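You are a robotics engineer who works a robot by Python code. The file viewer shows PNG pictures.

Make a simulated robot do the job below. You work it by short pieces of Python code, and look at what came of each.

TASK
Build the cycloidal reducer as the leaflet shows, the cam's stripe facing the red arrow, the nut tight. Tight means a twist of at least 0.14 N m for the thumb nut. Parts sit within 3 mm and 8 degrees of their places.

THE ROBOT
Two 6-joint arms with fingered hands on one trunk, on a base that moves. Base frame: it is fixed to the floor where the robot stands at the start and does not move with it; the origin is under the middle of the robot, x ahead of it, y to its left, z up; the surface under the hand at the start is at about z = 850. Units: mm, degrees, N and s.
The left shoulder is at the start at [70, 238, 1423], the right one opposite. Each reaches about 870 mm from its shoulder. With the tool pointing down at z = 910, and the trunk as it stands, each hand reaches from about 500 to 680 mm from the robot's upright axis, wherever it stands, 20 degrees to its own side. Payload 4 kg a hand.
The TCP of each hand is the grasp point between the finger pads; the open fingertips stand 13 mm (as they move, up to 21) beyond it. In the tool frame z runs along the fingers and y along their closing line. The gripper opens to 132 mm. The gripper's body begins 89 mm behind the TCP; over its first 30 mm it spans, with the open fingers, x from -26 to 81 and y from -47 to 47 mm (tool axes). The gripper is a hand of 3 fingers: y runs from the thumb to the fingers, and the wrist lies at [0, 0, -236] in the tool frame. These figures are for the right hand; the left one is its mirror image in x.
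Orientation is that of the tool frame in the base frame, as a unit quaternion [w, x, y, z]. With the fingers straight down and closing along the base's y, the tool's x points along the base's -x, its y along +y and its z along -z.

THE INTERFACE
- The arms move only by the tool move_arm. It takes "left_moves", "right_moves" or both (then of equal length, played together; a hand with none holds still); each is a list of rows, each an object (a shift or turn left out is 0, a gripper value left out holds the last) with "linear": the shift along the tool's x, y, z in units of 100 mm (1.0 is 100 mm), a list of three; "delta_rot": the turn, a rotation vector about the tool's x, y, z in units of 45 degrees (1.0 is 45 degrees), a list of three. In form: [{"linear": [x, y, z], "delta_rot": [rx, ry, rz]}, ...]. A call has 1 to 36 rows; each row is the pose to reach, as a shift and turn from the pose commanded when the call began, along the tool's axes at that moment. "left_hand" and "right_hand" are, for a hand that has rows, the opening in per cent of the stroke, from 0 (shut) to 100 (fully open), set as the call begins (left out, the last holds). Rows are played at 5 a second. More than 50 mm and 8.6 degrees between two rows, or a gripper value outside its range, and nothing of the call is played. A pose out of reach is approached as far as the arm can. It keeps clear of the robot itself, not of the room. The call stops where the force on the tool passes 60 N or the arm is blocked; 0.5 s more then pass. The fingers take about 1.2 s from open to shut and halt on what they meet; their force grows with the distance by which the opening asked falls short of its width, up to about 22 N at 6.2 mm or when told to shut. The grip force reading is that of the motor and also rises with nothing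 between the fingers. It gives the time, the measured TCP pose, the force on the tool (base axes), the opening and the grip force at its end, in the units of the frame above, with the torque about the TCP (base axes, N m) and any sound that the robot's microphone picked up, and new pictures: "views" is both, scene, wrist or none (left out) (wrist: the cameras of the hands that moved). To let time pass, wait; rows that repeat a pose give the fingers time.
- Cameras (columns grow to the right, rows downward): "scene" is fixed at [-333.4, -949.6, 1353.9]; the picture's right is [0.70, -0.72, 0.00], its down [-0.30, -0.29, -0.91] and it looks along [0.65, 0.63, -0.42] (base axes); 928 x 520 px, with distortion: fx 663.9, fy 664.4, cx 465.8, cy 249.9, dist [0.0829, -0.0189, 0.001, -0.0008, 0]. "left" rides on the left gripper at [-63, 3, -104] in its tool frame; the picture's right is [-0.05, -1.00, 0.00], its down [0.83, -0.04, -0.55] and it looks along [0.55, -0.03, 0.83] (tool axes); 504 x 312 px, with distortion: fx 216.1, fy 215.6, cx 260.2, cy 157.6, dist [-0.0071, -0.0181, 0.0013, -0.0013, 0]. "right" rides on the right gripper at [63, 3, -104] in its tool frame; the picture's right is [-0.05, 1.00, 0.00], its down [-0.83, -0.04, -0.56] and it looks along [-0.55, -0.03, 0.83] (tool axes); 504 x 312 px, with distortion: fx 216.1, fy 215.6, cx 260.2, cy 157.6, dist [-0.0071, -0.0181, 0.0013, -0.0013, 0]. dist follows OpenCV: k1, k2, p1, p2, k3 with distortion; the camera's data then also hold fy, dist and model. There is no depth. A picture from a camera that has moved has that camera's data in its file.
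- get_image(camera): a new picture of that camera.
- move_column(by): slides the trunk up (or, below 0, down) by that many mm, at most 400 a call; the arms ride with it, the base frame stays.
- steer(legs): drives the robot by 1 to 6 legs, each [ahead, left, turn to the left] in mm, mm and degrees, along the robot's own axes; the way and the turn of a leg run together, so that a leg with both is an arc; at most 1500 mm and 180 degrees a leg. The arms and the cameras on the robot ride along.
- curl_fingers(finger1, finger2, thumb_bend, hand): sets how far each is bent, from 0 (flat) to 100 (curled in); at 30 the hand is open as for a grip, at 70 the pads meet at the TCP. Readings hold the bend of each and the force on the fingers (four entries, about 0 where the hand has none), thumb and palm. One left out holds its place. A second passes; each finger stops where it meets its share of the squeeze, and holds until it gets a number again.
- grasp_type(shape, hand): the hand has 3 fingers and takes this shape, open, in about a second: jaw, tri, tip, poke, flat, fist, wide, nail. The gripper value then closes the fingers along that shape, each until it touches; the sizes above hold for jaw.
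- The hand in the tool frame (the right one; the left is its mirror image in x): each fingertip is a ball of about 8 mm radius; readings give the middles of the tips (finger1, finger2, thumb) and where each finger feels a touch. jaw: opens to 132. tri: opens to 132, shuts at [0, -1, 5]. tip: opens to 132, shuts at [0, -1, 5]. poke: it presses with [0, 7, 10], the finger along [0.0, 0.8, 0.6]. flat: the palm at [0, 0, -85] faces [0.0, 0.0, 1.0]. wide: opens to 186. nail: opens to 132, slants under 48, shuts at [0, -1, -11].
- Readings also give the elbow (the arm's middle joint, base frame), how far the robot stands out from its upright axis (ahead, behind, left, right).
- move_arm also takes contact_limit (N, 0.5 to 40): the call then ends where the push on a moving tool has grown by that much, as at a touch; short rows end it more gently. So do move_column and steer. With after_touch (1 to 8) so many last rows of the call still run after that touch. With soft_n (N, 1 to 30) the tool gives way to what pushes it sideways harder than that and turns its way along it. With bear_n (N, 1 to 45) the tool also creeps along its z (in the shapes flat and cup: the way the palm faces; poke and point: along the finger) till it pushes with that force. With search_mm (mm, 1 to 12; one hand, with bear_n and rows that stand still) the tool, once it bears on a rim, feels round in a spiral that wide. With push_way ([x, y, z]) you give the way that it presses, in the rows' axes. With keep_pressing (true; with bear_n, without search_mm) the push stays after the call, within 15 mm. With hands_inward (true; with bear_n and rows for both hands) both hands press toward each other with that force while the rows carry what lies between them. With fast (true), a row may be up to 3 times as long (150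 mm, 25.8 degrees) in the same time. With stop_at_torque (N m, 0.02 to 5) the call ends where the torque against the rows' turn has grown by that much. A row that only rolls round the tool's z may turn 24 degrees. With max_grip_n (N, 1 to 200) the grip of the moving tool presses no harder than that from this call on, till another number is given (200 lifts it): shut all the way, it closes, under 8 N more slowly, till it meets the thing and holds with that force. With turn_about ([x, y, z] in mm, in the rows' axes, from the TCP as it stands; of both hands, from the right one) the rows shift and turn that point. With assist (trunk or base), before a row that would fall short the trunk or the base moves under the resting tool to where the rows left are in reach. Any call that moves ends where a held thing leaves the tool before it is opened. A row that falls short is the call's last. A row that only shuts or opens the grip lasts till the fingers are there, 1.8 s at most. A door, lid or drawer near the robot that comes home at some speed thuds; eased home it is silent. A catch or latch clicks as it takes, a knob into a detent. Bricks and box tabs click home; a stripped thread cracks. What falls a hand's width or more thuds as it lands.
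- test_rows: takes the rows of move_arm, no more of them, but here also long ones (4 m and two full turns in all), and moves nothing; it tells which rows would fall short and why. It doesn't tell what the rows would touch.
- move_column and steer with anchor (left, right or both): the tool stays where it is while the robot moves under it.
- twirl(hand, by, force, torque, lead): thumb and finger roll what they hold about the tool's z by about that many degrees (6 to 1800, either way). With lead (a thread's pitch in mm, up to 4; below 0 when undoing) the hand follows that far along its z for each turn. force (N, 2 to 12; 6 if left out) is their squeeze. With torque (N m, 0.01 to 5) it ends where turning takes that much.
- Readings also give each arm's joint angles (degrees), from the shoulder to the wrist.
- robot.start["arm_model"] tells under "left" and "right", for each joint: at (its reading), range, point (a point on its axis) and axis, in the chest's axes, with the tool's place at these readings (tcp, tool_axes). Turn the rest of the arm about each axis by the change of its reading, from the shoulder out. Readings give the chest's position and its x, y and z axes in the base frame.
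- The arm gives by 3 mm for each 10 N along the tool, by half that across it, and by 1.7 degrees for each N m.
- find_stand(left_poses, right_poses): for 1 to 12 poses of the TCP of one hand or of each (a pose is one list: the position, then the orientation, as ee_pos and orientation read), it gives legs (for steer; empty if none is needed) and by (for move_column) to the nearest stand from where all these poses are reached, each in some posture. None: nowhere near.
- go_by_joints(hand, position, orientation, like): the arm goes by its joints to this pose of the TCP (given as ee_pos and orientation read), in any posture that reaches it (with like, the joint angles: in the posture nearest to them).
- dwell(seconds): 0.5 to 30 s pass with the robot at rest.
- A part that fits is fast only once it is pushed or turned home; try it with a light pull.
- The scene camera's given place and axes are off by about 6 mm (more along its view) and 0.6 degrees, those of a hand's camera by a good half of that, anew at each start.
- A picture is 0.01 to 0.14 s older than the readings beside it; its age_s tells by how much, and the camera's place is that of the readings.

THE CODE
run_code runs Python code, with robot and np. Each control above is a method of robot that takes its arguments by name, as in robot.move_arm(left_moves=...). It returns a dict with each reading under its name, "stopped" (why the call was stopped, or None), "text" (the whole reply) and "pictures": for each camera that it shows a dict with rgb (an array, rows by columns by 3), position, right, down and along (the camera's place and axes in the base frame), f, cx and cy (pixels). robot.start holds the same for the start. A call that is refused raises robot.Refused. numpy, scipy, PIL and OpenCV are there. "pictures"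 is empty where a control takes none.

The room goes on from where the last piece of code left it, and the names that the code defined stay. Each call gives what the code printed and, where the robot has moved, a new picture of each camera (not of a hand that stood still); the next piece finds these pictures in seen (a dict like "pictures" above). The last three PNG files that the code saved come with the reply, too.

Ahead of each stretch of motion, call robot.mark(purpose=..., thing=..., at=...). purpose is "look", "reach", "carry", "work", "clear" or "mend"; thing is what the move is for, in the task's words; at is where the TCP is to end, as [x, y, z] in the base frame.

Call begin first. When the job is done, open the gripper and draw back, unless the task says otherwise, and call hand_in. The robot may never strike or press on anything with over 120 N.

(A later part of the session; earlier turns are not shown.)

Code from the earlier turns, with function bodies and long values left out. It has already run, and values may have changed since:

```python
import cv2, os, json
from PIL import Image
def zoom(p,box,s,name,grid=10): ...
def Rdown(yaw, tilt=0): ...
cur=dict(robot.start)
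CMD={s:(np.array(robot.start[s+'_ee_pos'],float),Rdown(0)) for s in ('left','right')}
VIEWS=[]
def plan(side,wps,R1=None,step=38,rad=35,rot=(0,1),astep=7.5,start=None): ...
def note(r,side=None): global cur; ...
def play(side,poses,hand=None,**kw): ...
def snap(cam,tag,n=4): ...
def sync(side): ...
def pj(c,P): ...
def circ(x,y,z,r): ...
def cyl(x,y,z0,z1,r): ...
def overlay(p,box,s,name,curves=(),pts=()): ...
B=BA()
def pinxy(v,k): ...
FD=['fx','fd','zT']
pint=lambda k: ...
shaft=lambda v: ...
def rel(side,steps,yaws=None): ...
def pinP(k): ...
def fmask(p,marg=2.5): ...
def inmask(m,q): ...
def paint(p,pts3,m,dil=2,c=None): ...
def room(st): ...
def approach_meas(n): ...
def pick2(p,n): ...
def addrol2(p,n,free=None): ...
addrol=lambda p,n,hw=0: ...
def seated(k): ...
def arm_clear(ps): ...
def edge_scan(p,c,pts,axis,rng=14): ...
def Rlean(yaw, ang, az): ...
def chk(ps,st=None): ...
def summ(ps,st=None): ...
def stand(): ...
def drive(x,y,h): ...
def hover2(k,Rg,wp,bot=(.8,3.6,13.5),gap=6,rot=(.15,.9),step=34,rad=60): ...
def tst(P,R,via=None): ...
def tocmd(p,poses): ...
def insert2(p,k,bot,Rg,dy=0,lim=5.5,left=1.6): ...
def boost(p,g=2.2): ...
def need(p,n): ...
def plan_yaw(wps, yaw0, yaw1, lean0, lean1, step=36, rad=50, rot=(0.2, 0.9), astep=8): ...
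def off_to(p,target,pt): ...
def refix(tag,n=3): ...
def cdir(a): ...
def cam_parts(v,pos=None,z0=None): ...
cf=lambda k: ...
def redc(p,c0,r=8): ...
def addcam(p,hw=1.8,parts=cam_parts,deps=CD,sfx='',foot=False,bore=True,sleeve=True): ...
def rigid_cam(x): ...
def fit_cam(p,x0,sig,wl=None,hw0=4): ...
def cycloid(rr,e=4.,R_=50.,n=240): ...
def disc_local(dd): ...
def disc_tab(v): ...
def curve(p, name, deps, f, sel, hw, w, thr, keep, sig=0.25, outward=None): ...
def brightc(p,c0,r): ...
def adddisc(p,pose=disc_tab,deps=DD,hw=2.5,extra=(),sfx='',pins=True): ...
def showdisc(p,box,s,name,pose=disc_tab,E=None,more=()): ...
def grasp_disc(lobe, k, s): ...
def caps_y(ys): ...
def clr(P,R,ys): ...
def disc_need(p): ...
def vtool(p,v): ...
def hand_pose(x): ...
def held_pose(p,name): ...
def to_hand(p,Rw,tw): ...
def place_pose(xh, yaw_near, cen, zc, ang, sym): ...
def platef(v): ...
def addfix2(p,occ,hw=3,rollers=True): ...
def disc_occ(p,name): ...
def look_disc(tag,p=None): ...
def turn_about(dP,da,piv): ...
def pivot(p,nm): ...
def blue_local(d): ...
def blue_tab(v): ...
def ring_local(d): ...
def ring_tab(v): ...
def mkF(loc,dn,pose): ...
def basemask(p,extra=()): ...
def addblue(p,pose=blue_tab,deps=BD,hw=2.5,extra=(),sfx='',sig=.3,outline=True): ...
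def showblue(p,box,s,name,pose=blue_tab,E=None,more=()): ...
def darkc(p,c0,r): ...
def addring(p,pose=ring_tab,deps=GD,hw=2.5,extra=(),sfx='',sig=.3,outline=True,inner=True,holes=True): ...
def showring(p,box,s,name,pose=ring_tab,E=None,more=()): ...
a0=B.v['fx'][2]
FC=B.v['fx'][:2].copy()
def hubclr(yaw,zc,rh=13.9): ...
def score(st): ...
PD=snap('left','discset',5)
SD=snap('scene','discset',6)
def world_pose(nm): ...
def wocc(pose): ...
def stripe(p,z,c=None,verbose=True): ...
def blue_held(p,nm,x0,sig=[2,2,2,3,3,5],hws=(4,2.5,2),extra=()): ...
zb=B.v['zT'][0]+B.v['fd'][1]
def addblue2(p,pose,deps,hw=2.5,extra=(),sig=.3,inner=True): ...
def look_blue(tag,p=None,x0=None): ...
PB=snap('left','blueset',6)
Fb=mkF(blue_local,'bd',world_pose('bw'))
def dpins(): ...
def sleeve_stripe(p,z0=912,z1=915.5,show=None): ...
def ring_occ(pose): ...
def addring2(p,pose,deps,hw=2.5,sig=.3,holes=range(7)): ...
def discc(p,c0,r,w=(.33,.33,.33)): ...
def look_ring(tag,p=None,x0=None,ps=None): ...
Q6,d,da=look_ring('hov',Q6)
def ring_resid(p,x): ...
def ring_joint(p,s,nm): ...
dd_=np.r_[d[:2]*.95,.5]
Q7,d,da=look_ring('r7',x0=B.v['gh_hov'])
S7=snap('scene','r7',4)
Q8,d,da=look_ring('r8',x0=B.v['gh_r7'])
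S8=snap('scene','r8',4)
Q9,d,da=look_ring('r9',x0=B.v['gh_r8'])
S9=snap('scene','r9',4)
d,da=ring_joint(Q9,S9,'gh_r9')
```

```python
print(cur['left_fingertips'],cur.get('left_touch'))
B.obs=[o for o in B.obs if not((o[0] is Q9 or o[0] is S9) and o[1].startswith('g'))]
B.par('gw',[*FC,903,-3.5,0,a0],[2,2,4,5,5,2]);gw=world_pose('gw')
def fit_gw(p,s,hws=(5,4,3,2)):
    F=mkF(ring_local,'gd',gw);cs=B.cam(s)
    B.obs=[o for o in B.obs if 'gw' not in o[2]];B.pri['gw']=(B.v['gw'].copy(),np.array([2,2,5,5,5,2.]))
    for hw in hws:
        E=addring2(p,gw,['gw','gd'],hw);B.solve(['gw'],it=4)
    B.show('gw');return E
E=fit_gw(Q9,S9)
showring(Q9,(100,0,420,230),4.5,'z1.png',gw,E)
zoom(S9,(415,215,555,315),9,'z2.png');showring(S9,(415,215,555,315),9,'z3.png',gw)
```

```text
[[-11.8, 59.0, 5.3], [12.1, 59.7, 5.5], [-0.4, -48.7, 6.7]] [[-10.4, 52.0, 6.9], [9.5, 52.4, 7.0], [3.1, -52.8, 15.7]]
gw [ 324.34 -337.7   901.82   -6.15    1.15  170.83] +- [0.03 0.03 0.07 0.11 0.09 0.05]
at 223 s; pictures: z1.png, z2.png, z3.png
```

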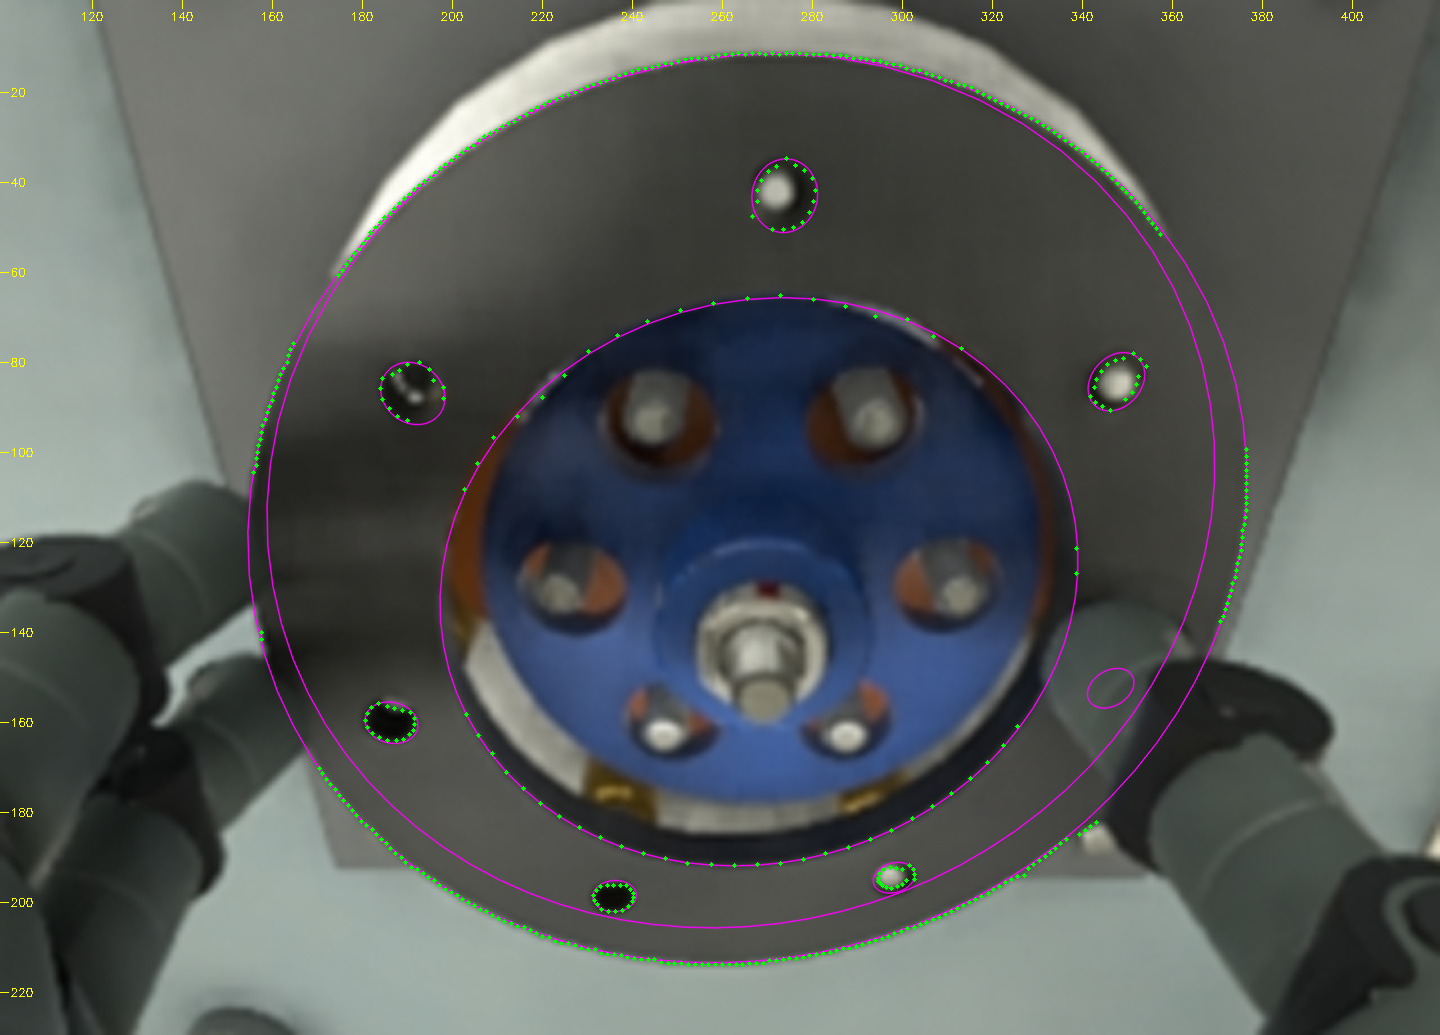

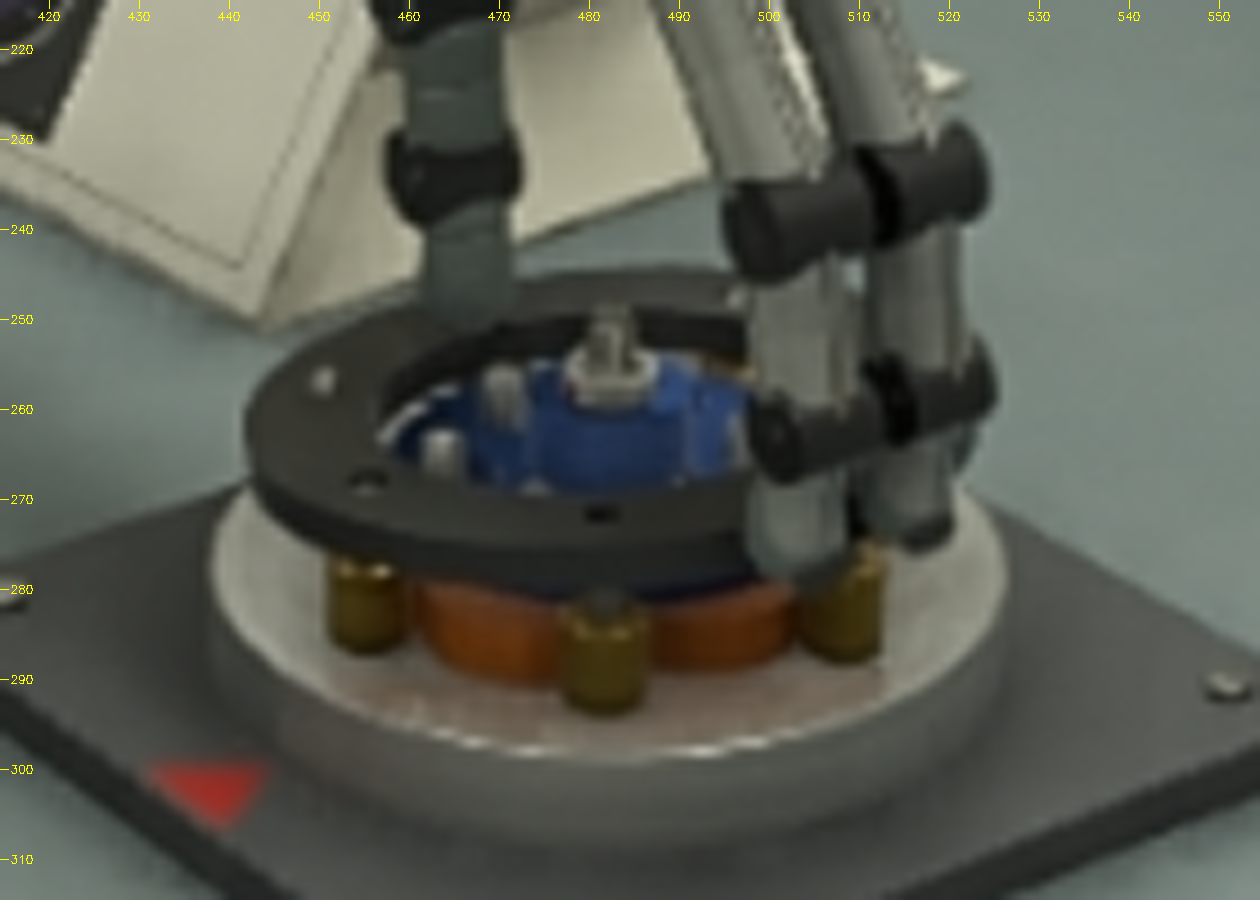

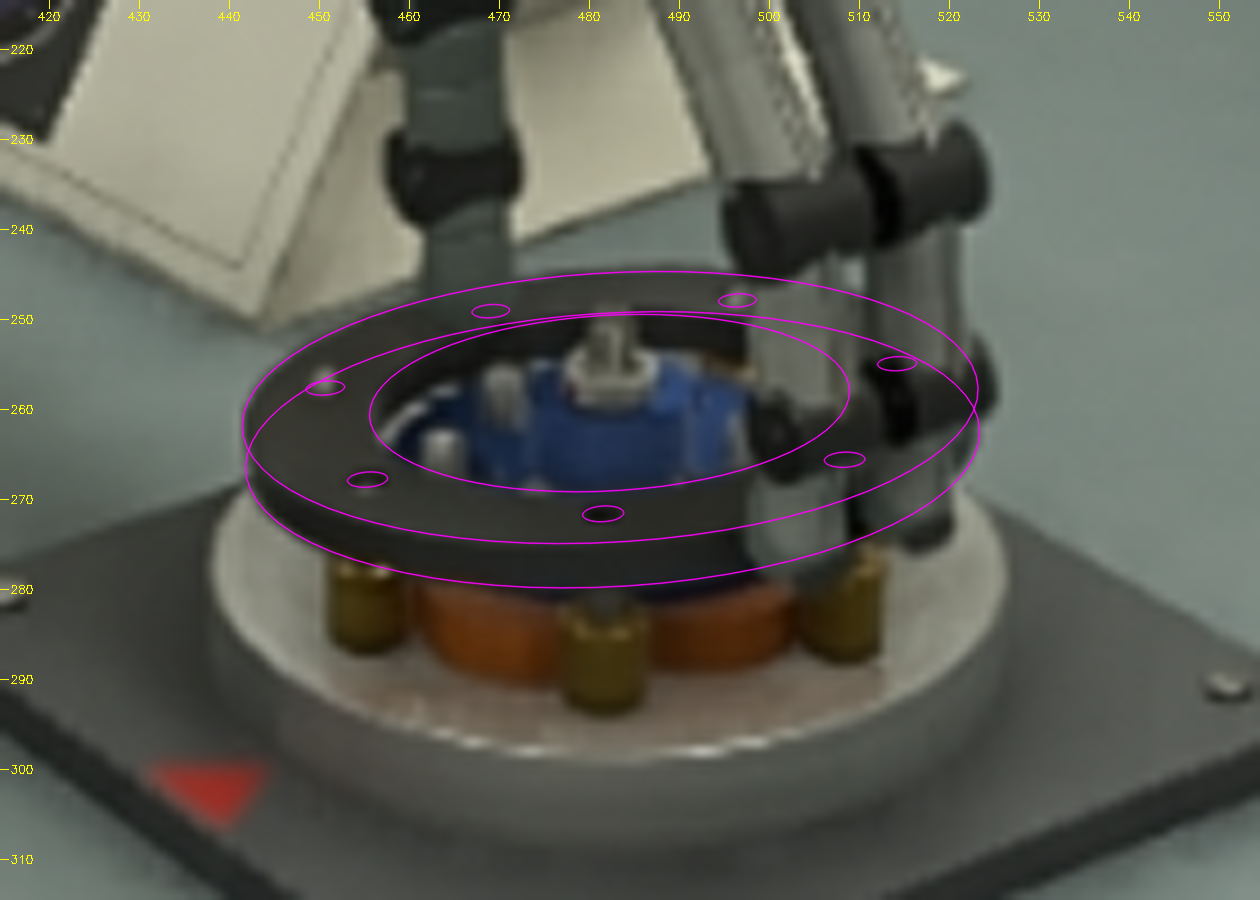

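```python
robot.mark(purpose='clear',thing='black ring',at=[323,-339,923])
play('left',rel('left',[(0,0,0),(0,0,1),(0,0,2),(0,0,2)]),hand=100)
QA=snap('left','relring',6);SA=snap('scene','relring',5)
zoom(boost(QA),(90,0,430,240),4.2,'z1.png',20);zoom(SA,(415,215,555,315),9,'z2.png')
```

```text
t=225.1 left pos [ 324.2 -338.8  922.9] cmd [ 322.8 -344.1  922.2] yaw 168.2 tilt [ 0.9 -0.3] F [0.0, 0.1, -0.2] T [-0.03, -0.02, -0.03] gap 131.8 gf 0.1 ff [0.0, 0.0, 0.1, 0.1, 0.0, 0.1] stop None
  | left joints allow a turn about the tool's z of: [180.0, -160.0]
at 225 s; pictures: scene, left, z1.png, z2.png
```

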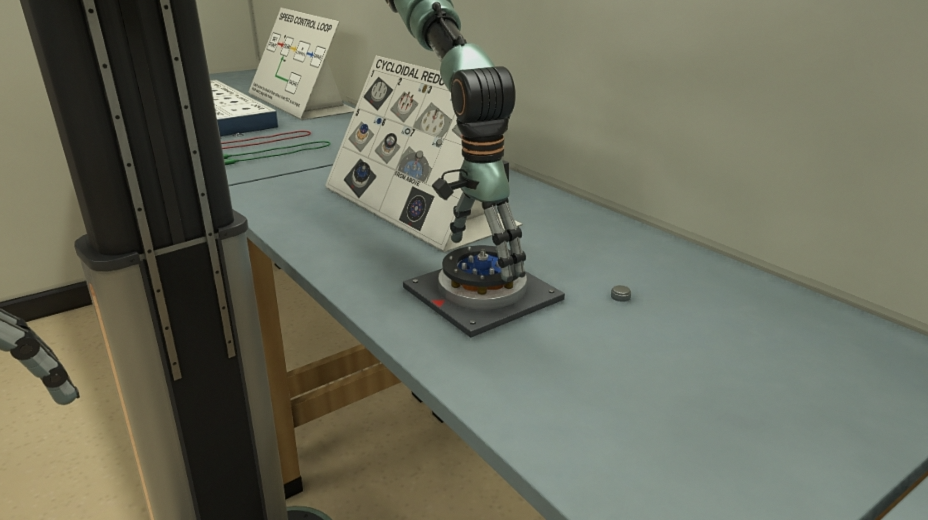

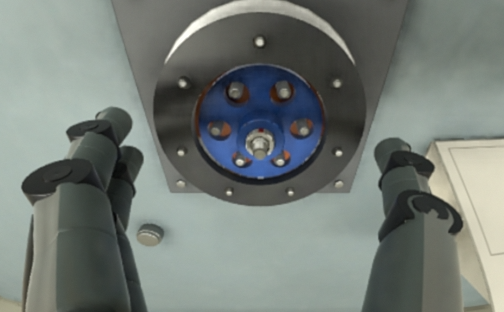

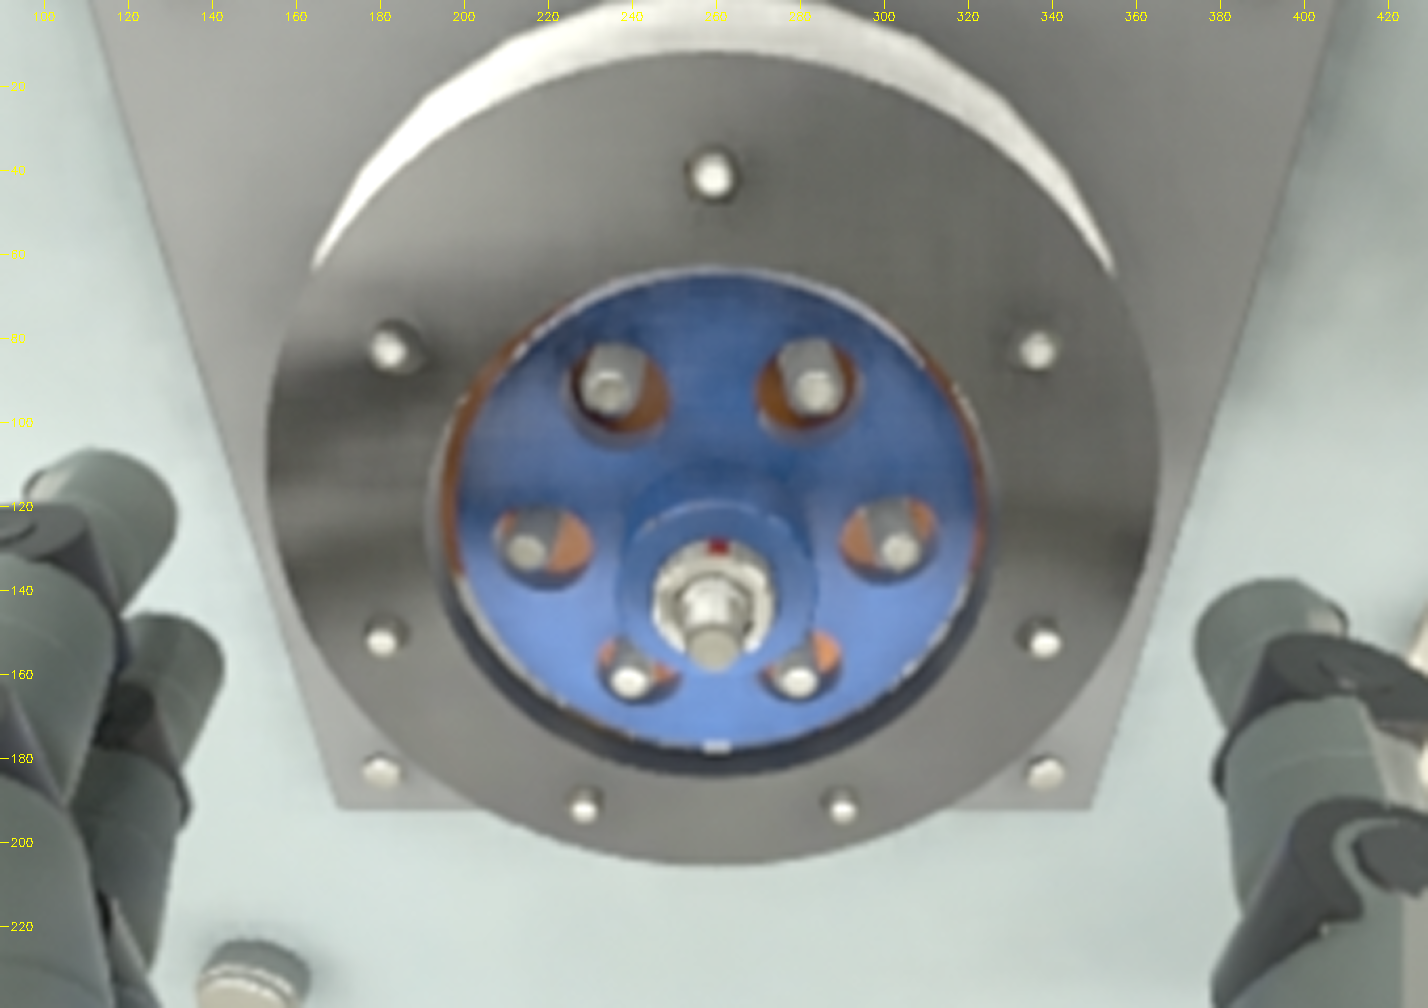

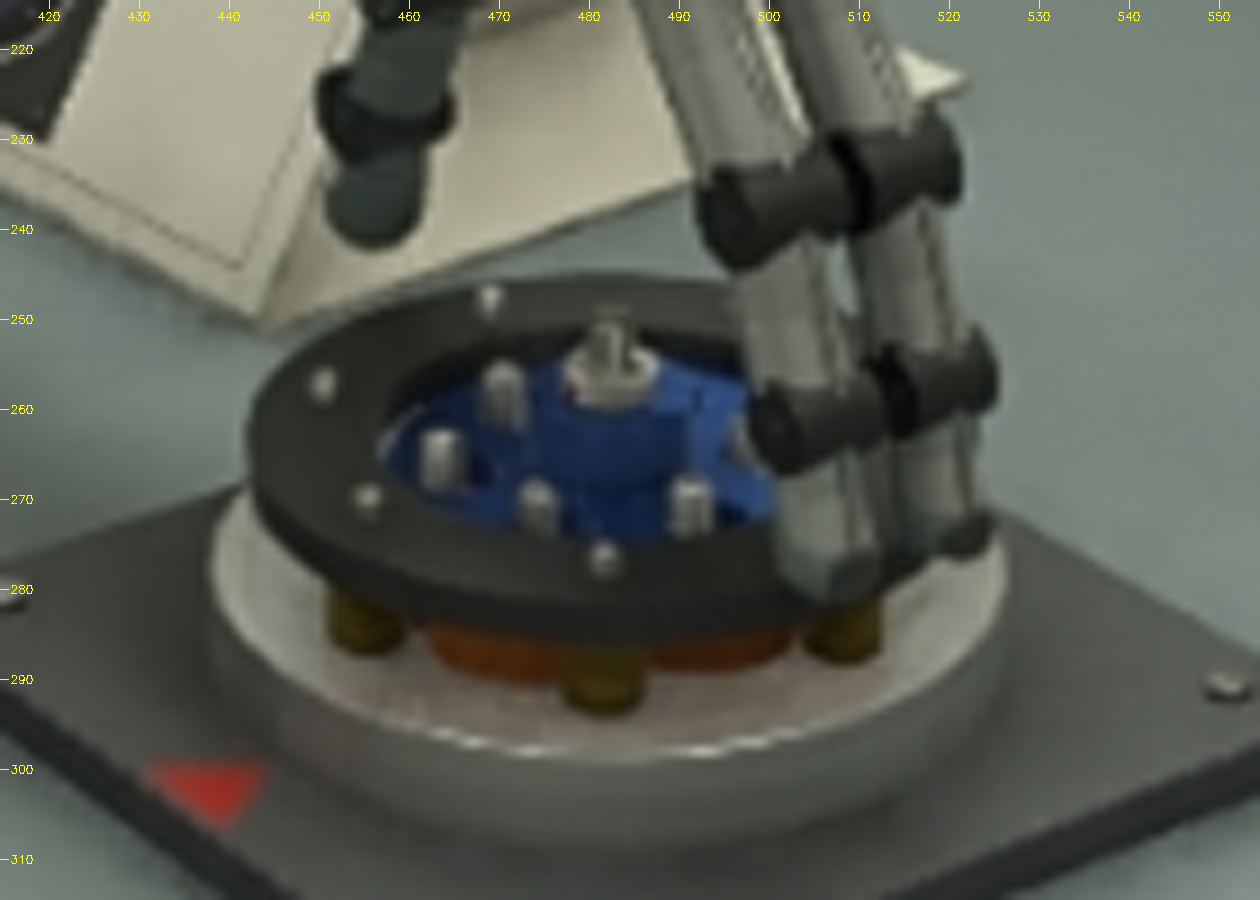

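```python
B.v['gw'][:]=[*FC,895.5,0,0,a0];Fg=mkF(ring_local,'gd',gw)
B.obs=[o for o in B.obs if 'gw' not in o[2]];B.pri['gw']=(B.v['gw'].copy(),np.array([.5,.5,5,5,5,1.]))
def fix_final(p,hws=(5,3,2),nut=None):
    for hw in hws:
        E1=addring2(p,gw,['gw','gd'],min(hw,3),holes=[]);occ=ring_occ(gw)+([] if nut is None else [nut])
        E2=addfix2(p,occ+[Fb('body')(B.v),Fb('hub')(B.v)]+wocc(world_pose('dw')),hw,rollers=False);c=B.cam(p);m=cv2.dilate(fmask(p),np.ones((7,7),np.uint8));E3=[]
        if nut is not None: m=paint(p,nut,m,4,c)
        for k in range(7):
            X=pinP(k);uv=pj(c,X)
            if 8<uv[0]<496 and 8<uv[1]<304 and not inmask(m,uv[None])[0]:
                cc=brightc(p,uv,max(2,2*216/((X-c[0])@c[1][2])));B.pt(p,'ptop%d'%k,FD,pint(k),cc,.5);E3.append(cc[None])
        B.solve(['gw',B.vi(p),'b'+B.vi(p)],it=4)
    B.show('gw',B.vi(p));return np.concatenate([E1,E2]+E3)
E=fix_final(QA);print('roller top',zb+B.v['rol'][1],B.v['rol'])
c=B.cam(QA);showring(QA,(130,0,390,220),5.4,'z1.png',gw,E,more=[pj(c,circ(*shaft(B.v),3)),pj(c,circ(*FC,916.2,7.8))])
showring(SA,(415,215,555,315),9,'z2.png',gw)
for p in (Q6,Q7,Q8,Q9,QA): sleeve_stripe(p)
```

```text
gw [ 3.2444e+02 -3.3796e+02  8.9618e+02  1.4000e-01  6.1000e-01  1.7146e+02] +- [0.11 0.09 0.16 0.2  0.2  0.85]
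v124 [ 0.13  0.03 -0.69  0.02 -0.04 -0.01] +- [0.1  0.08 0.11 0.05 0.06 0.05]
roller top 895.0551214312455 [ 6.7674766  14.68857232]
hovring left stripe by redness -5.1 by darkness -5.0
r7 left stripe by redness -5.9 by darkness -4.8
r8 left stripe by redness -4.2 by darkness -4.4
r9 left stripe by redness -4.9 by darkness -5.7
relring left stripe by redness -4.1 by darkness -4.8
at 225 s; pictures: z1.png, z2.png
```

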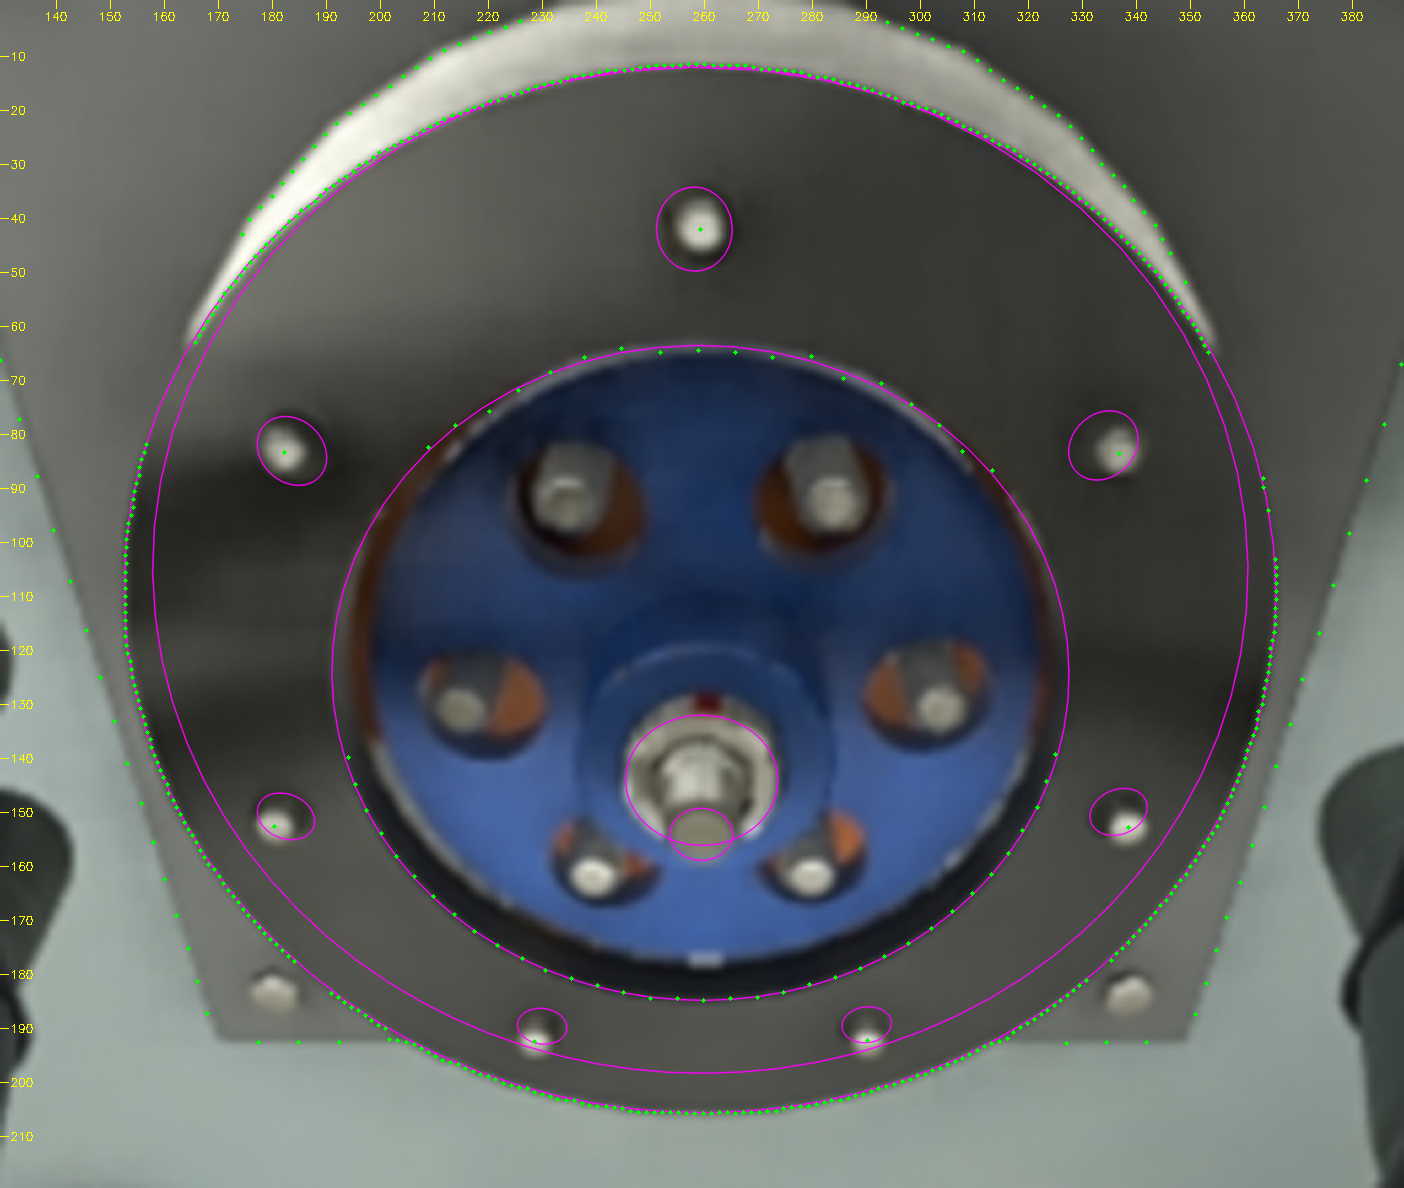

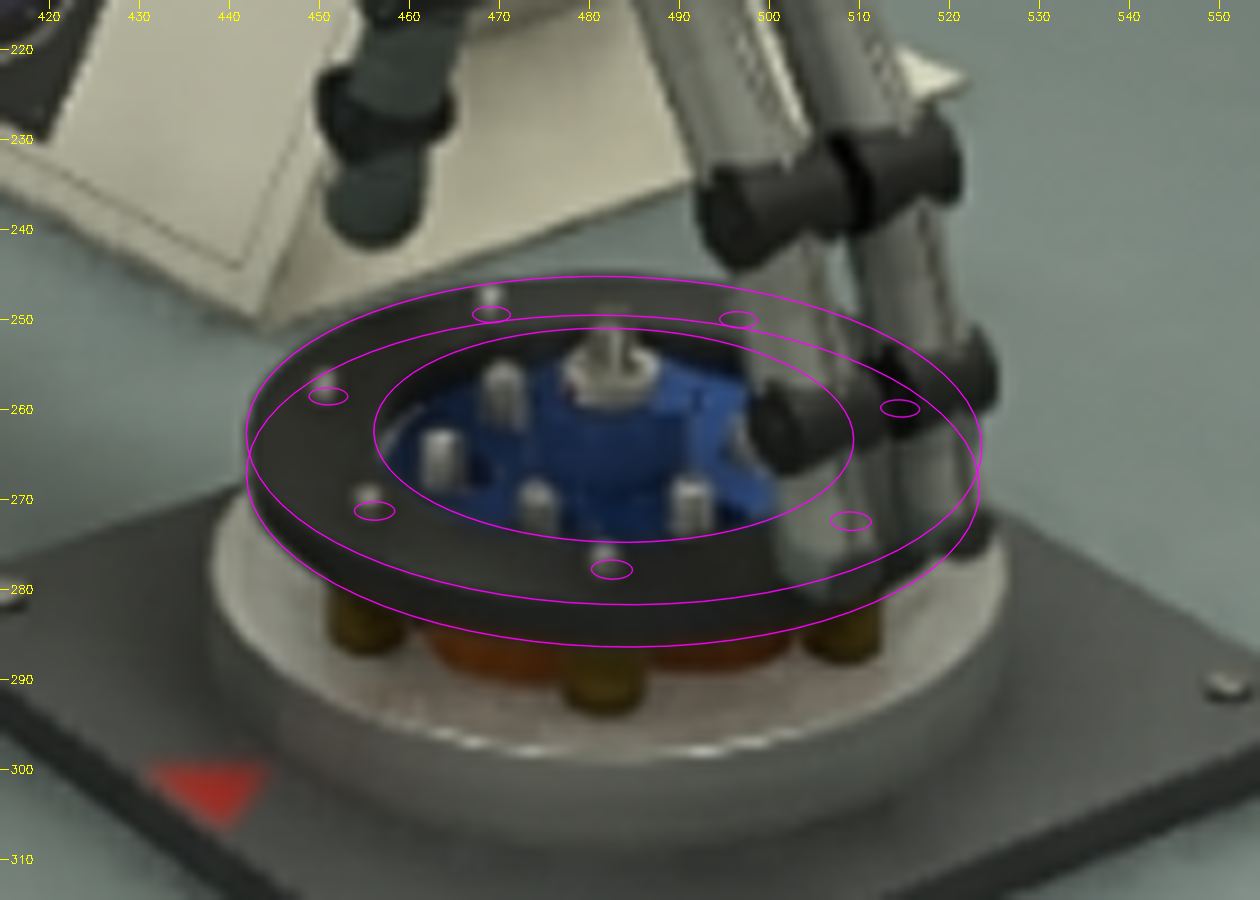

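```python
ims=[]
for p in (VIEWS[47],VIEWS[35],VIEWS[36],QA,PB,SA):
    uv=pj(B.cam(p),[467,-495,857]).round().astype(int);h=26 if p['cam']=='left' else 16
    z=cv2.resize((boost(p) if p['cam']=='left' else p)['rgb'][uv[1]-h:uv[1]+h,uv[0]-h:uv[0]+h],(468,468),interpolation=cv2.INTER_CUBIC);ims.append(z)
Image.fromarray(np.concatenate([np.concatenate(ims[:3],1),np.concatenate(ims[3:],1)],0)).save('z1.png')
zoom(VIEWS[97] if False else snap('scene','leaf',8),(330,110,470,235),9,'z2.png')
# best stored hand view of the leaflet
LFc=np.array([[388,-187,851],[424,227,851],[575,214,1116],[536,-202,1116.]])
for i,p in enumerate(VIEWS[:14]):
    c=B.cam(p);X=LFc.mean(0);d=(X-c[0])@c[1].T
    if d[2]>0: print(i,p['tag'],p['cam'],pj(c,X).round(),np.linalg.norm(d).round())
```

```text
0 start scene [407. 143.] 1320.0
1 start right [367. 180.] 525.0
2 start left [418. 236.] 374.0
3 up right [554. 193.] 542.0
4 up left [395. 202.] 407.0
5 up scene [407. 143.] 1320.0
6 tuck right [500. 246.] 425.0
7 tuck scene [407. 143.] 1320.0
8 tuck left [-13695.   8171.] 248.0
9 alpha left [-25. 270.] 420.0
10 alpha scene [407. 143.] 1320.0
11 preF left [255. 161.] 417.0
12 preF scene [407. 143.] 1320.0
13 atF left [1529. -610.] 418.0
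at 225 s; pictures: z1.png, z2.png
```

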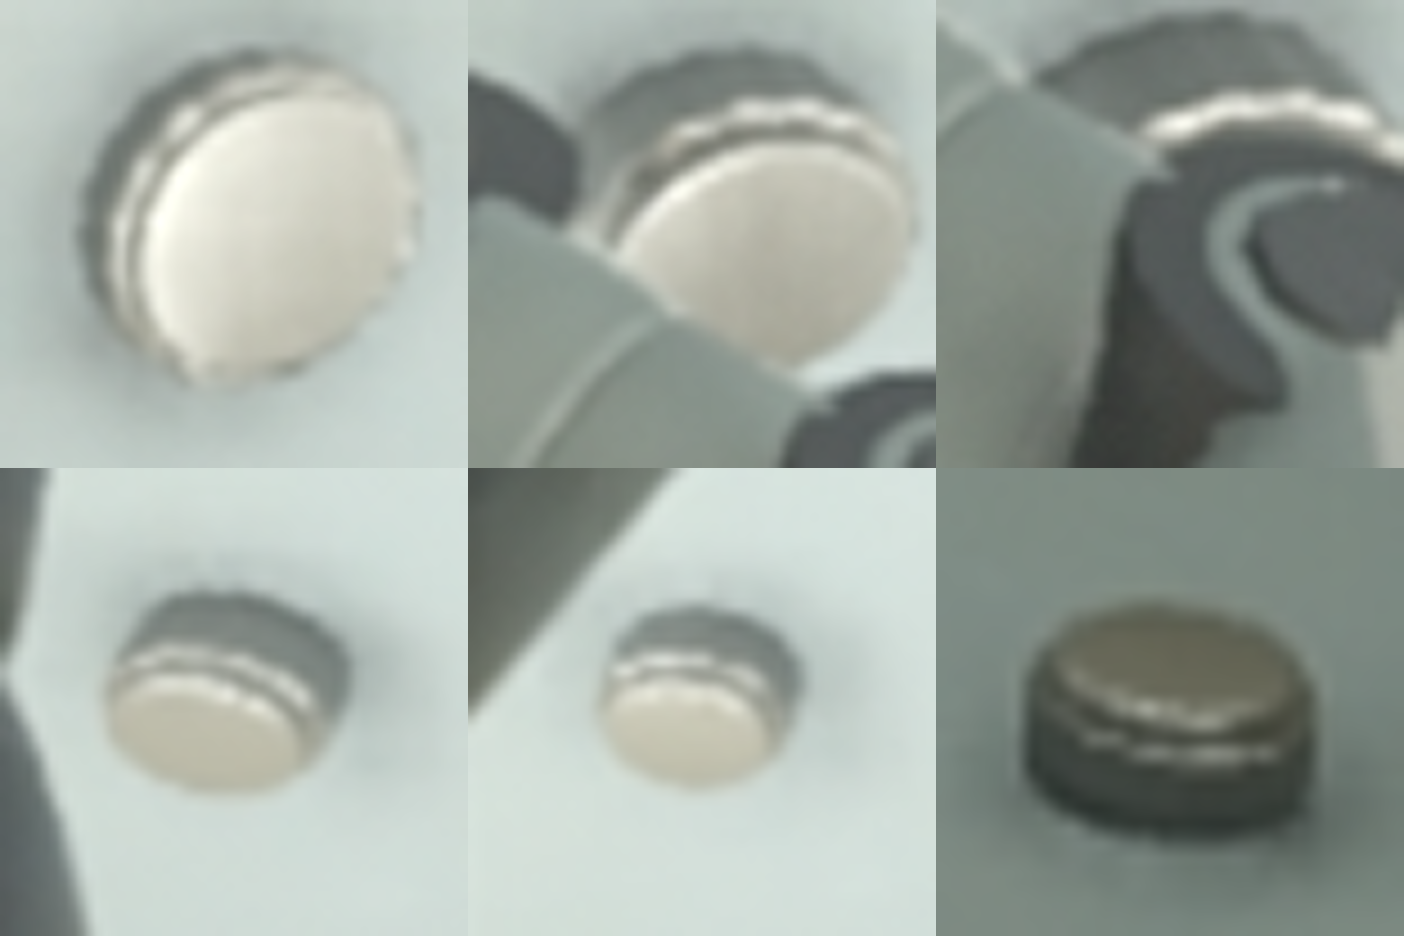

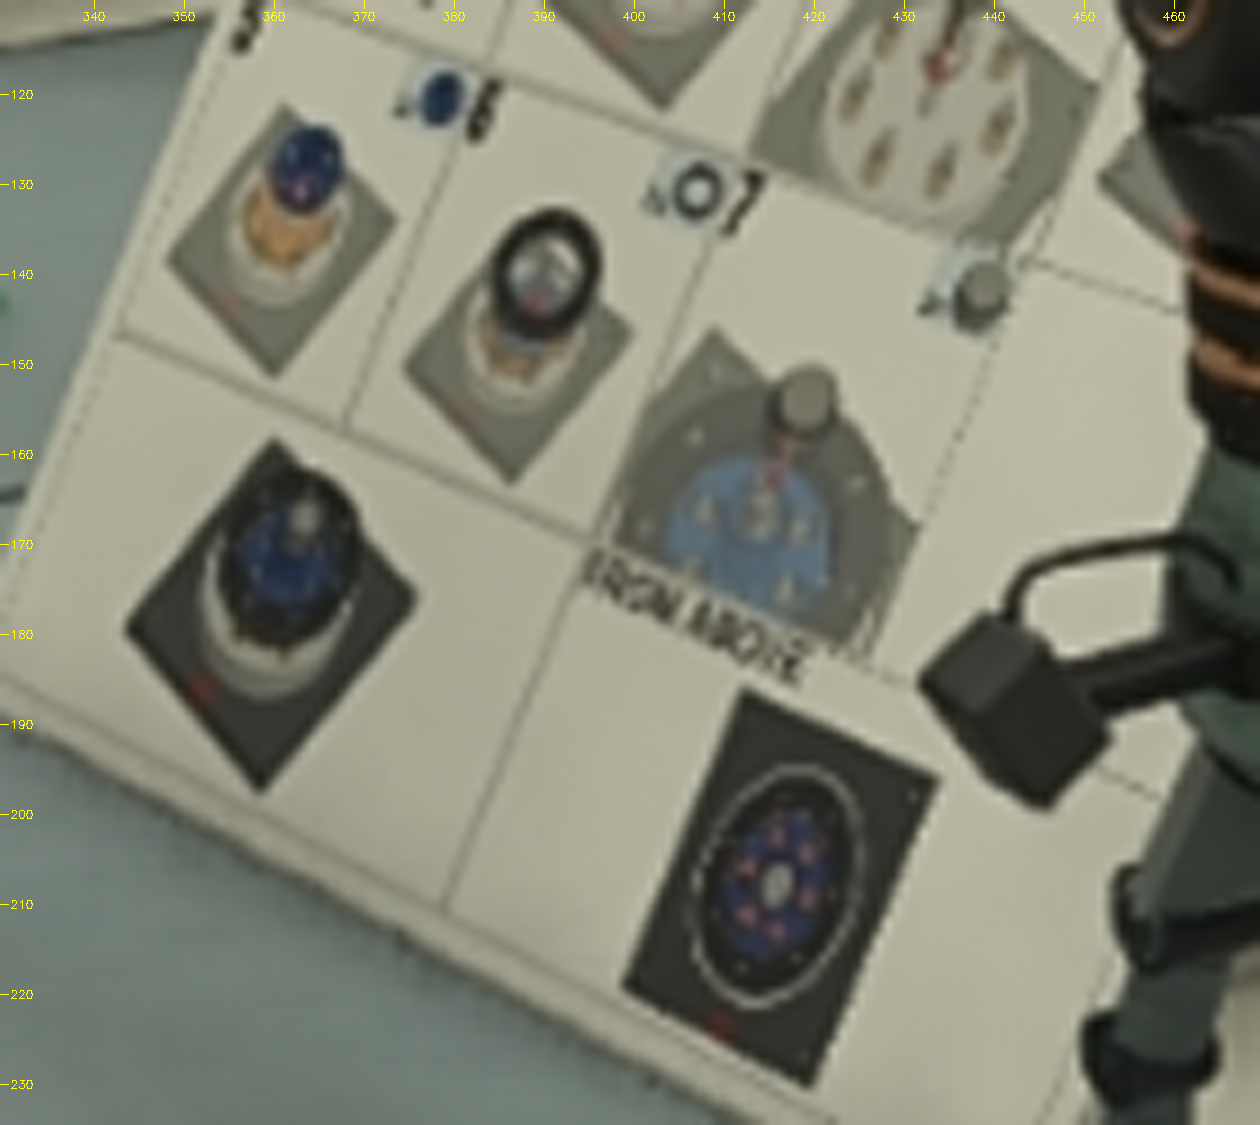

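```python
B.par('np',[467,-495],[10,10]);B.par('nd',[14.5,10,13,14],[2,3,2,3])
def nut_local(d): return dict(body=np.r_[cyl(0,0,0,d[1],d[0]),circ(0,0,d[3],d[2])],top=circ(0,0,d[3],d[2]),foot=circ(0,0,0,d[0]),mid=circ(0,0,d[1],d[0]))
def nut_tab(v): return np.eye(3),np.r_[v['np'],v['zT']]
ND=['np','nd','zT']
def addnut(p,pose=nut_tab,deps=ND,hw=2.5,thr=5,sig=.35,extra=()):
    c=B.cam(p);m=basemask(p,extra);F=mkF(nut_local,'nd',pose);v=B.v
    E=[B.hull(p,'nout',deps,F('body'),hw,None,thr,lambda q,n:~inmask(m,q),sig=sig,sp=1.2)]
    dn=pj(c,F('foot')(v).mean(0))-pj(c,F('top')(v).mean(0));dn/=np.linalg.norm(dn)
    E.append(curve(p,'ntop',deps,F('top'),slice(0,None,2),min(hw,1.5),(.33,.33,.33),5,lambda q,n:~inmask(m,q)&(n@dn>.3),sig=sig))
    return np.concatenate(E)
def shownut(p,pose=nut_tab,E=None,h=26,name=None):
    c=B.cam(p);F=mkF(nut_local,'nd',pose);uv=pj(c,F('mid')(B.v).mean(0)).round().astype(int);box=(max(uv[0]-h,0),max(uv[1]-h,0),max(uv[0]-h,0)+2*h,max(uv[1]-h,0)+2*h)
    overlay(boost(p) if p['cam']=='left' else p,box,468/(2*h),name or 't.png',[pj(c,F(k)(B.v)) for k in('top','foot','mid')],[] if E is None else [E]);return np.array(Image.open(name or 't.png'))[:468,:468]
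NV=(VIEWS[47],VIEWS[35],PD,QA,PB,SA)
for hw in (3,2.5,2,1.5):
    Es=[addnut(p,hw=hw) for p in NV];B.solve(['np','nd'],it=4)
B.show('np','nd')
ims=[shownut(p,E=E,h=26 if p['cam']=='left' else 13) for p,E in zip(NV,Es)]
import os;os.remove('t.png')
Image.fromarray(np.concatenate([np.concatenate(ims[:3],1),np.concatenate(ims[3:],1)],0)).save('z1.png')
cs=B.cam(SD);overlay(SD,(440,255,520,300),16,'z2.png',[pj(cs,circ(*pinxy(B.v,k),zb+h,7)) for k in (0,1,2) for h in (0,16)])
```

```text
np [ 465.49 -496.07] +- [0.07 0.06]
nd [14.69 10.15 12.69 12.65] +- [0.07 0.27 0.08 0.1 ]
at 225 s; pictures: z1.png, z2.png
```

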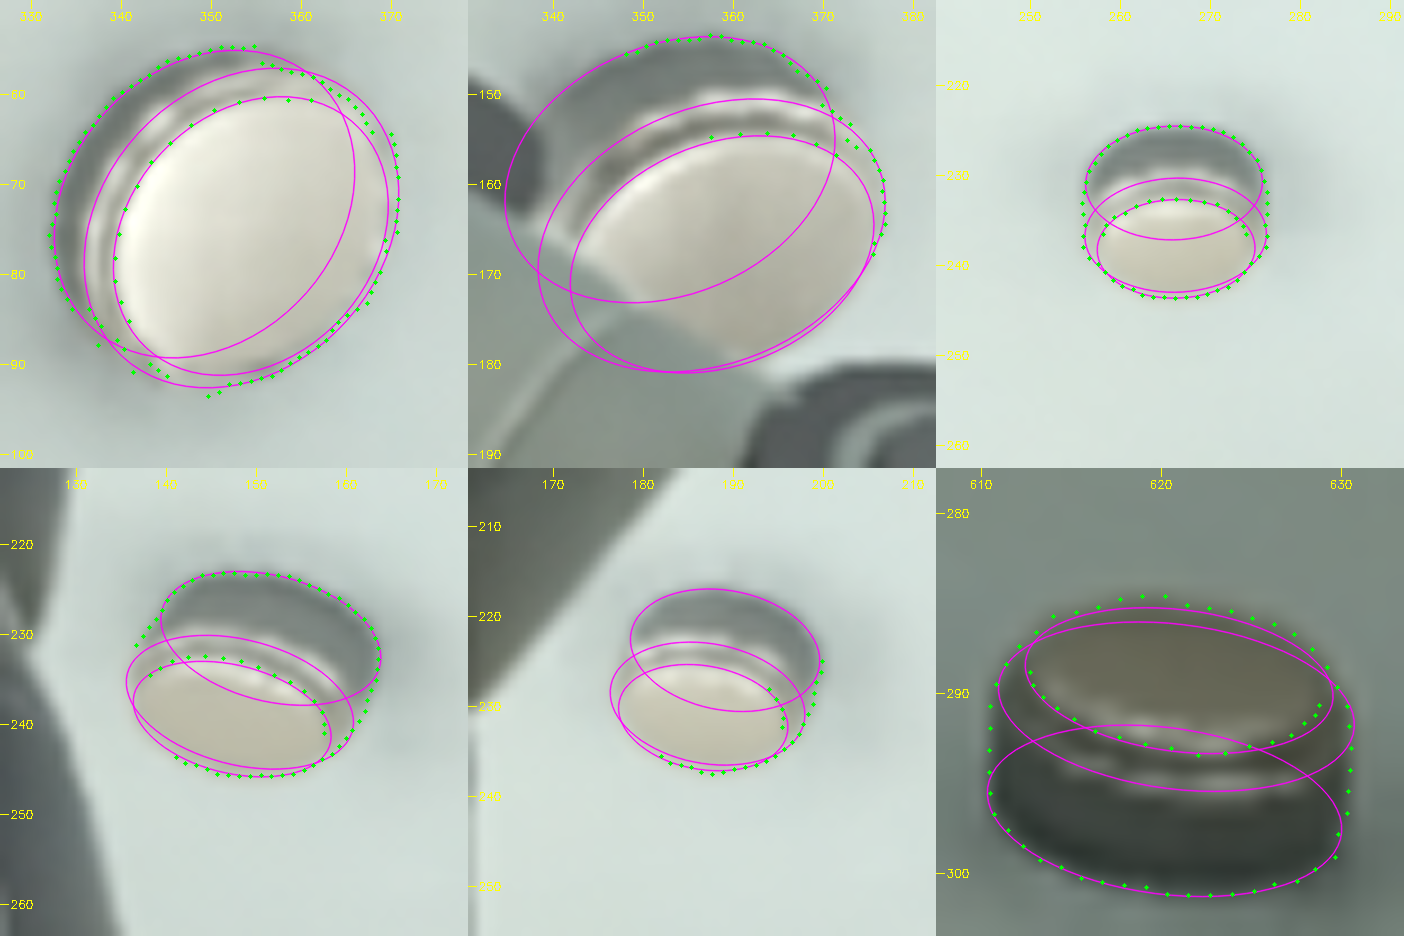

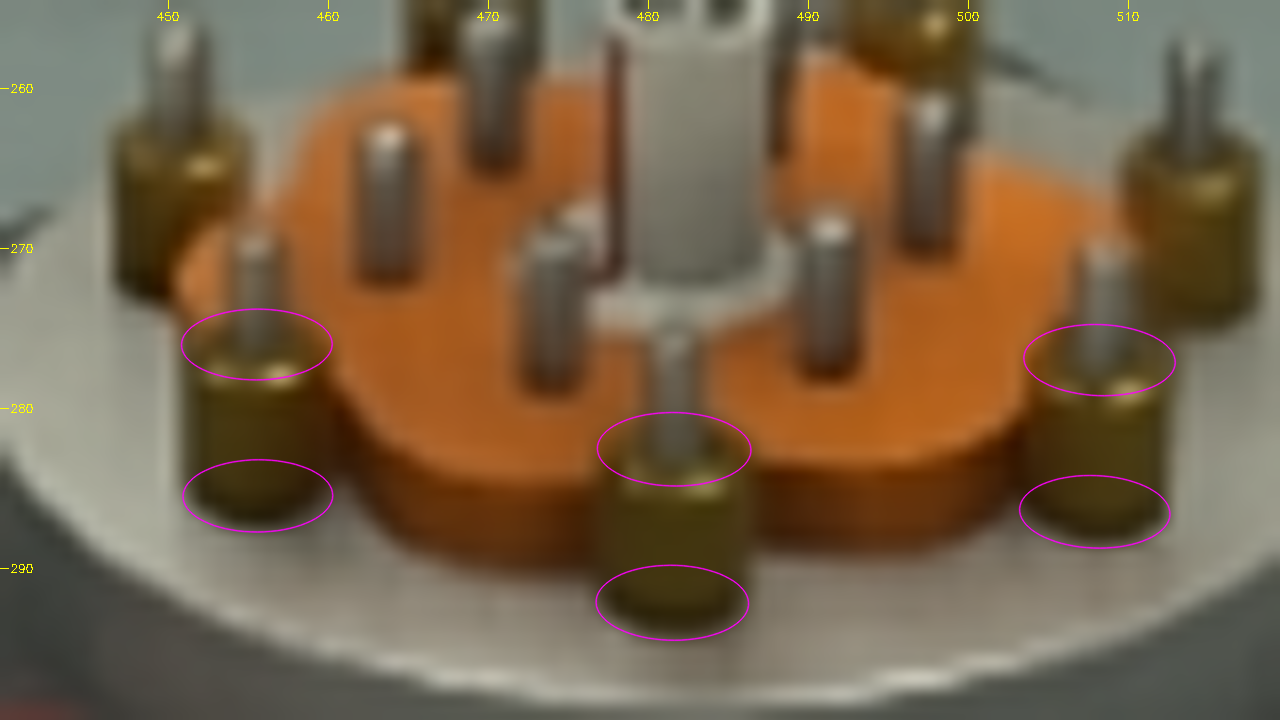

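```python
sync('left');P0=CMD['left'][0]
yawN=168.;R=Rdown(yawN);Pn=np.r_[B.v['np'],915]
robot.mark(purpose='reach',thing='thumb nut',at=[*Pn[:2].round(1),864])
ps=plan('left',[P0+[0,0,42],Pn+[-25,28,50],Pn],R,step=36,rad=30)
summ(ps);print([(np.linalg.norm(p[:2]-FC).round(),p[2].round()) for p,_ in ps])
play('left',ps)
r=robot.grasp_type(shape='tip',hand='left');note(r,'left');print(cur['left_fingertips'],cur['left_shape'],cur['left_bend'])
N1=snap('left','prenut',5)
for hw in (4,2.5,1.5):
    E=addnut(N1,hw=hw);B.solve(['np','nd',B.vi(N1)],it=4)
B.show('np','nd',B.vi(N1));Pt,Rt=B.tool(N1);print(Pt,Rt.T@(np.r_[B.v['np'],B.v['zT']]-Pt))
shownut(N1,E=E,h=32,name='z1.png');
```

```text
none [] min arm-leaflet,hand-leaflet,wrist-wall,hand-wall [148, 128, 261, 222] jmin [-50  43  88  29 -72 -10] jmax [-16  63 127  53 -64  24]
[(np.float64(1.0), np.float64(937.0)), (np.float64(14.0), np.float64(961.0)), (np.float64(48.0), np.float64(965.0)), (np.float64(84.0), np.float64(965.0)), (np.float64(120.0), np.float64(965.0)), (np.float64(155.0), np.float64(964.0)), (np.float64(186.0), np.float64(949.0)), (np.float64(204.0), np.float64(926.0)), (np.float64(212.0), np.float64(915.0))]
t=227.4 left pos [ 464.5 -494.3  917.5] cmd [ 465.5 -496.1  915. ] yaw 168.2 tilt [ 0.9 -0.2] F [0.1, -0.2, -0.2] T [-0.02, 0.01, -0.05] gap 131.8 gf 0.1 ff [0.0, 0.1, 0.0, 0.0, 0.0, 0.1] stop None
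  | left joints allow a turn about the tool's z of: [160.0, -180.0]
t=228.3 left pos [ 464.3 -494.7  917.4] cmd [ 465.5 -496.1  915. ] yaw 168.2 tilt [ 1.  -0.3] F [0.4, 0.6, 0.3] T [-0.03, 0.0, 0.03] gap 131.8 gf 0.0 ff [0.0, 0.0, 0.1, 0.1, 0.0, 0.1] stop None
[[-12.3, 73.7, 5.1], [11.9, 73.9, 4.6], [-0.4, -74.9, 4.2]] tip [30.0, 30.0, 30.0]
np [ 465.48 -496.1 ] +- [0.07 0.06]
nd [14.46 10.48 12.74 12.67] +- [0.06 0.26 0.07 0.1 ]
v127 [-0.9   0.41  0.46  0.01  0.03 -0.  ] +- [0.21 0.13 0.49 0.07 0.07 0.07]
[ 464.64106251 -494.91634136  917.74385408] [-0.12040346  0.88773781 66.99763495]
at 228 s; pictures: scene, left, z1.png
```

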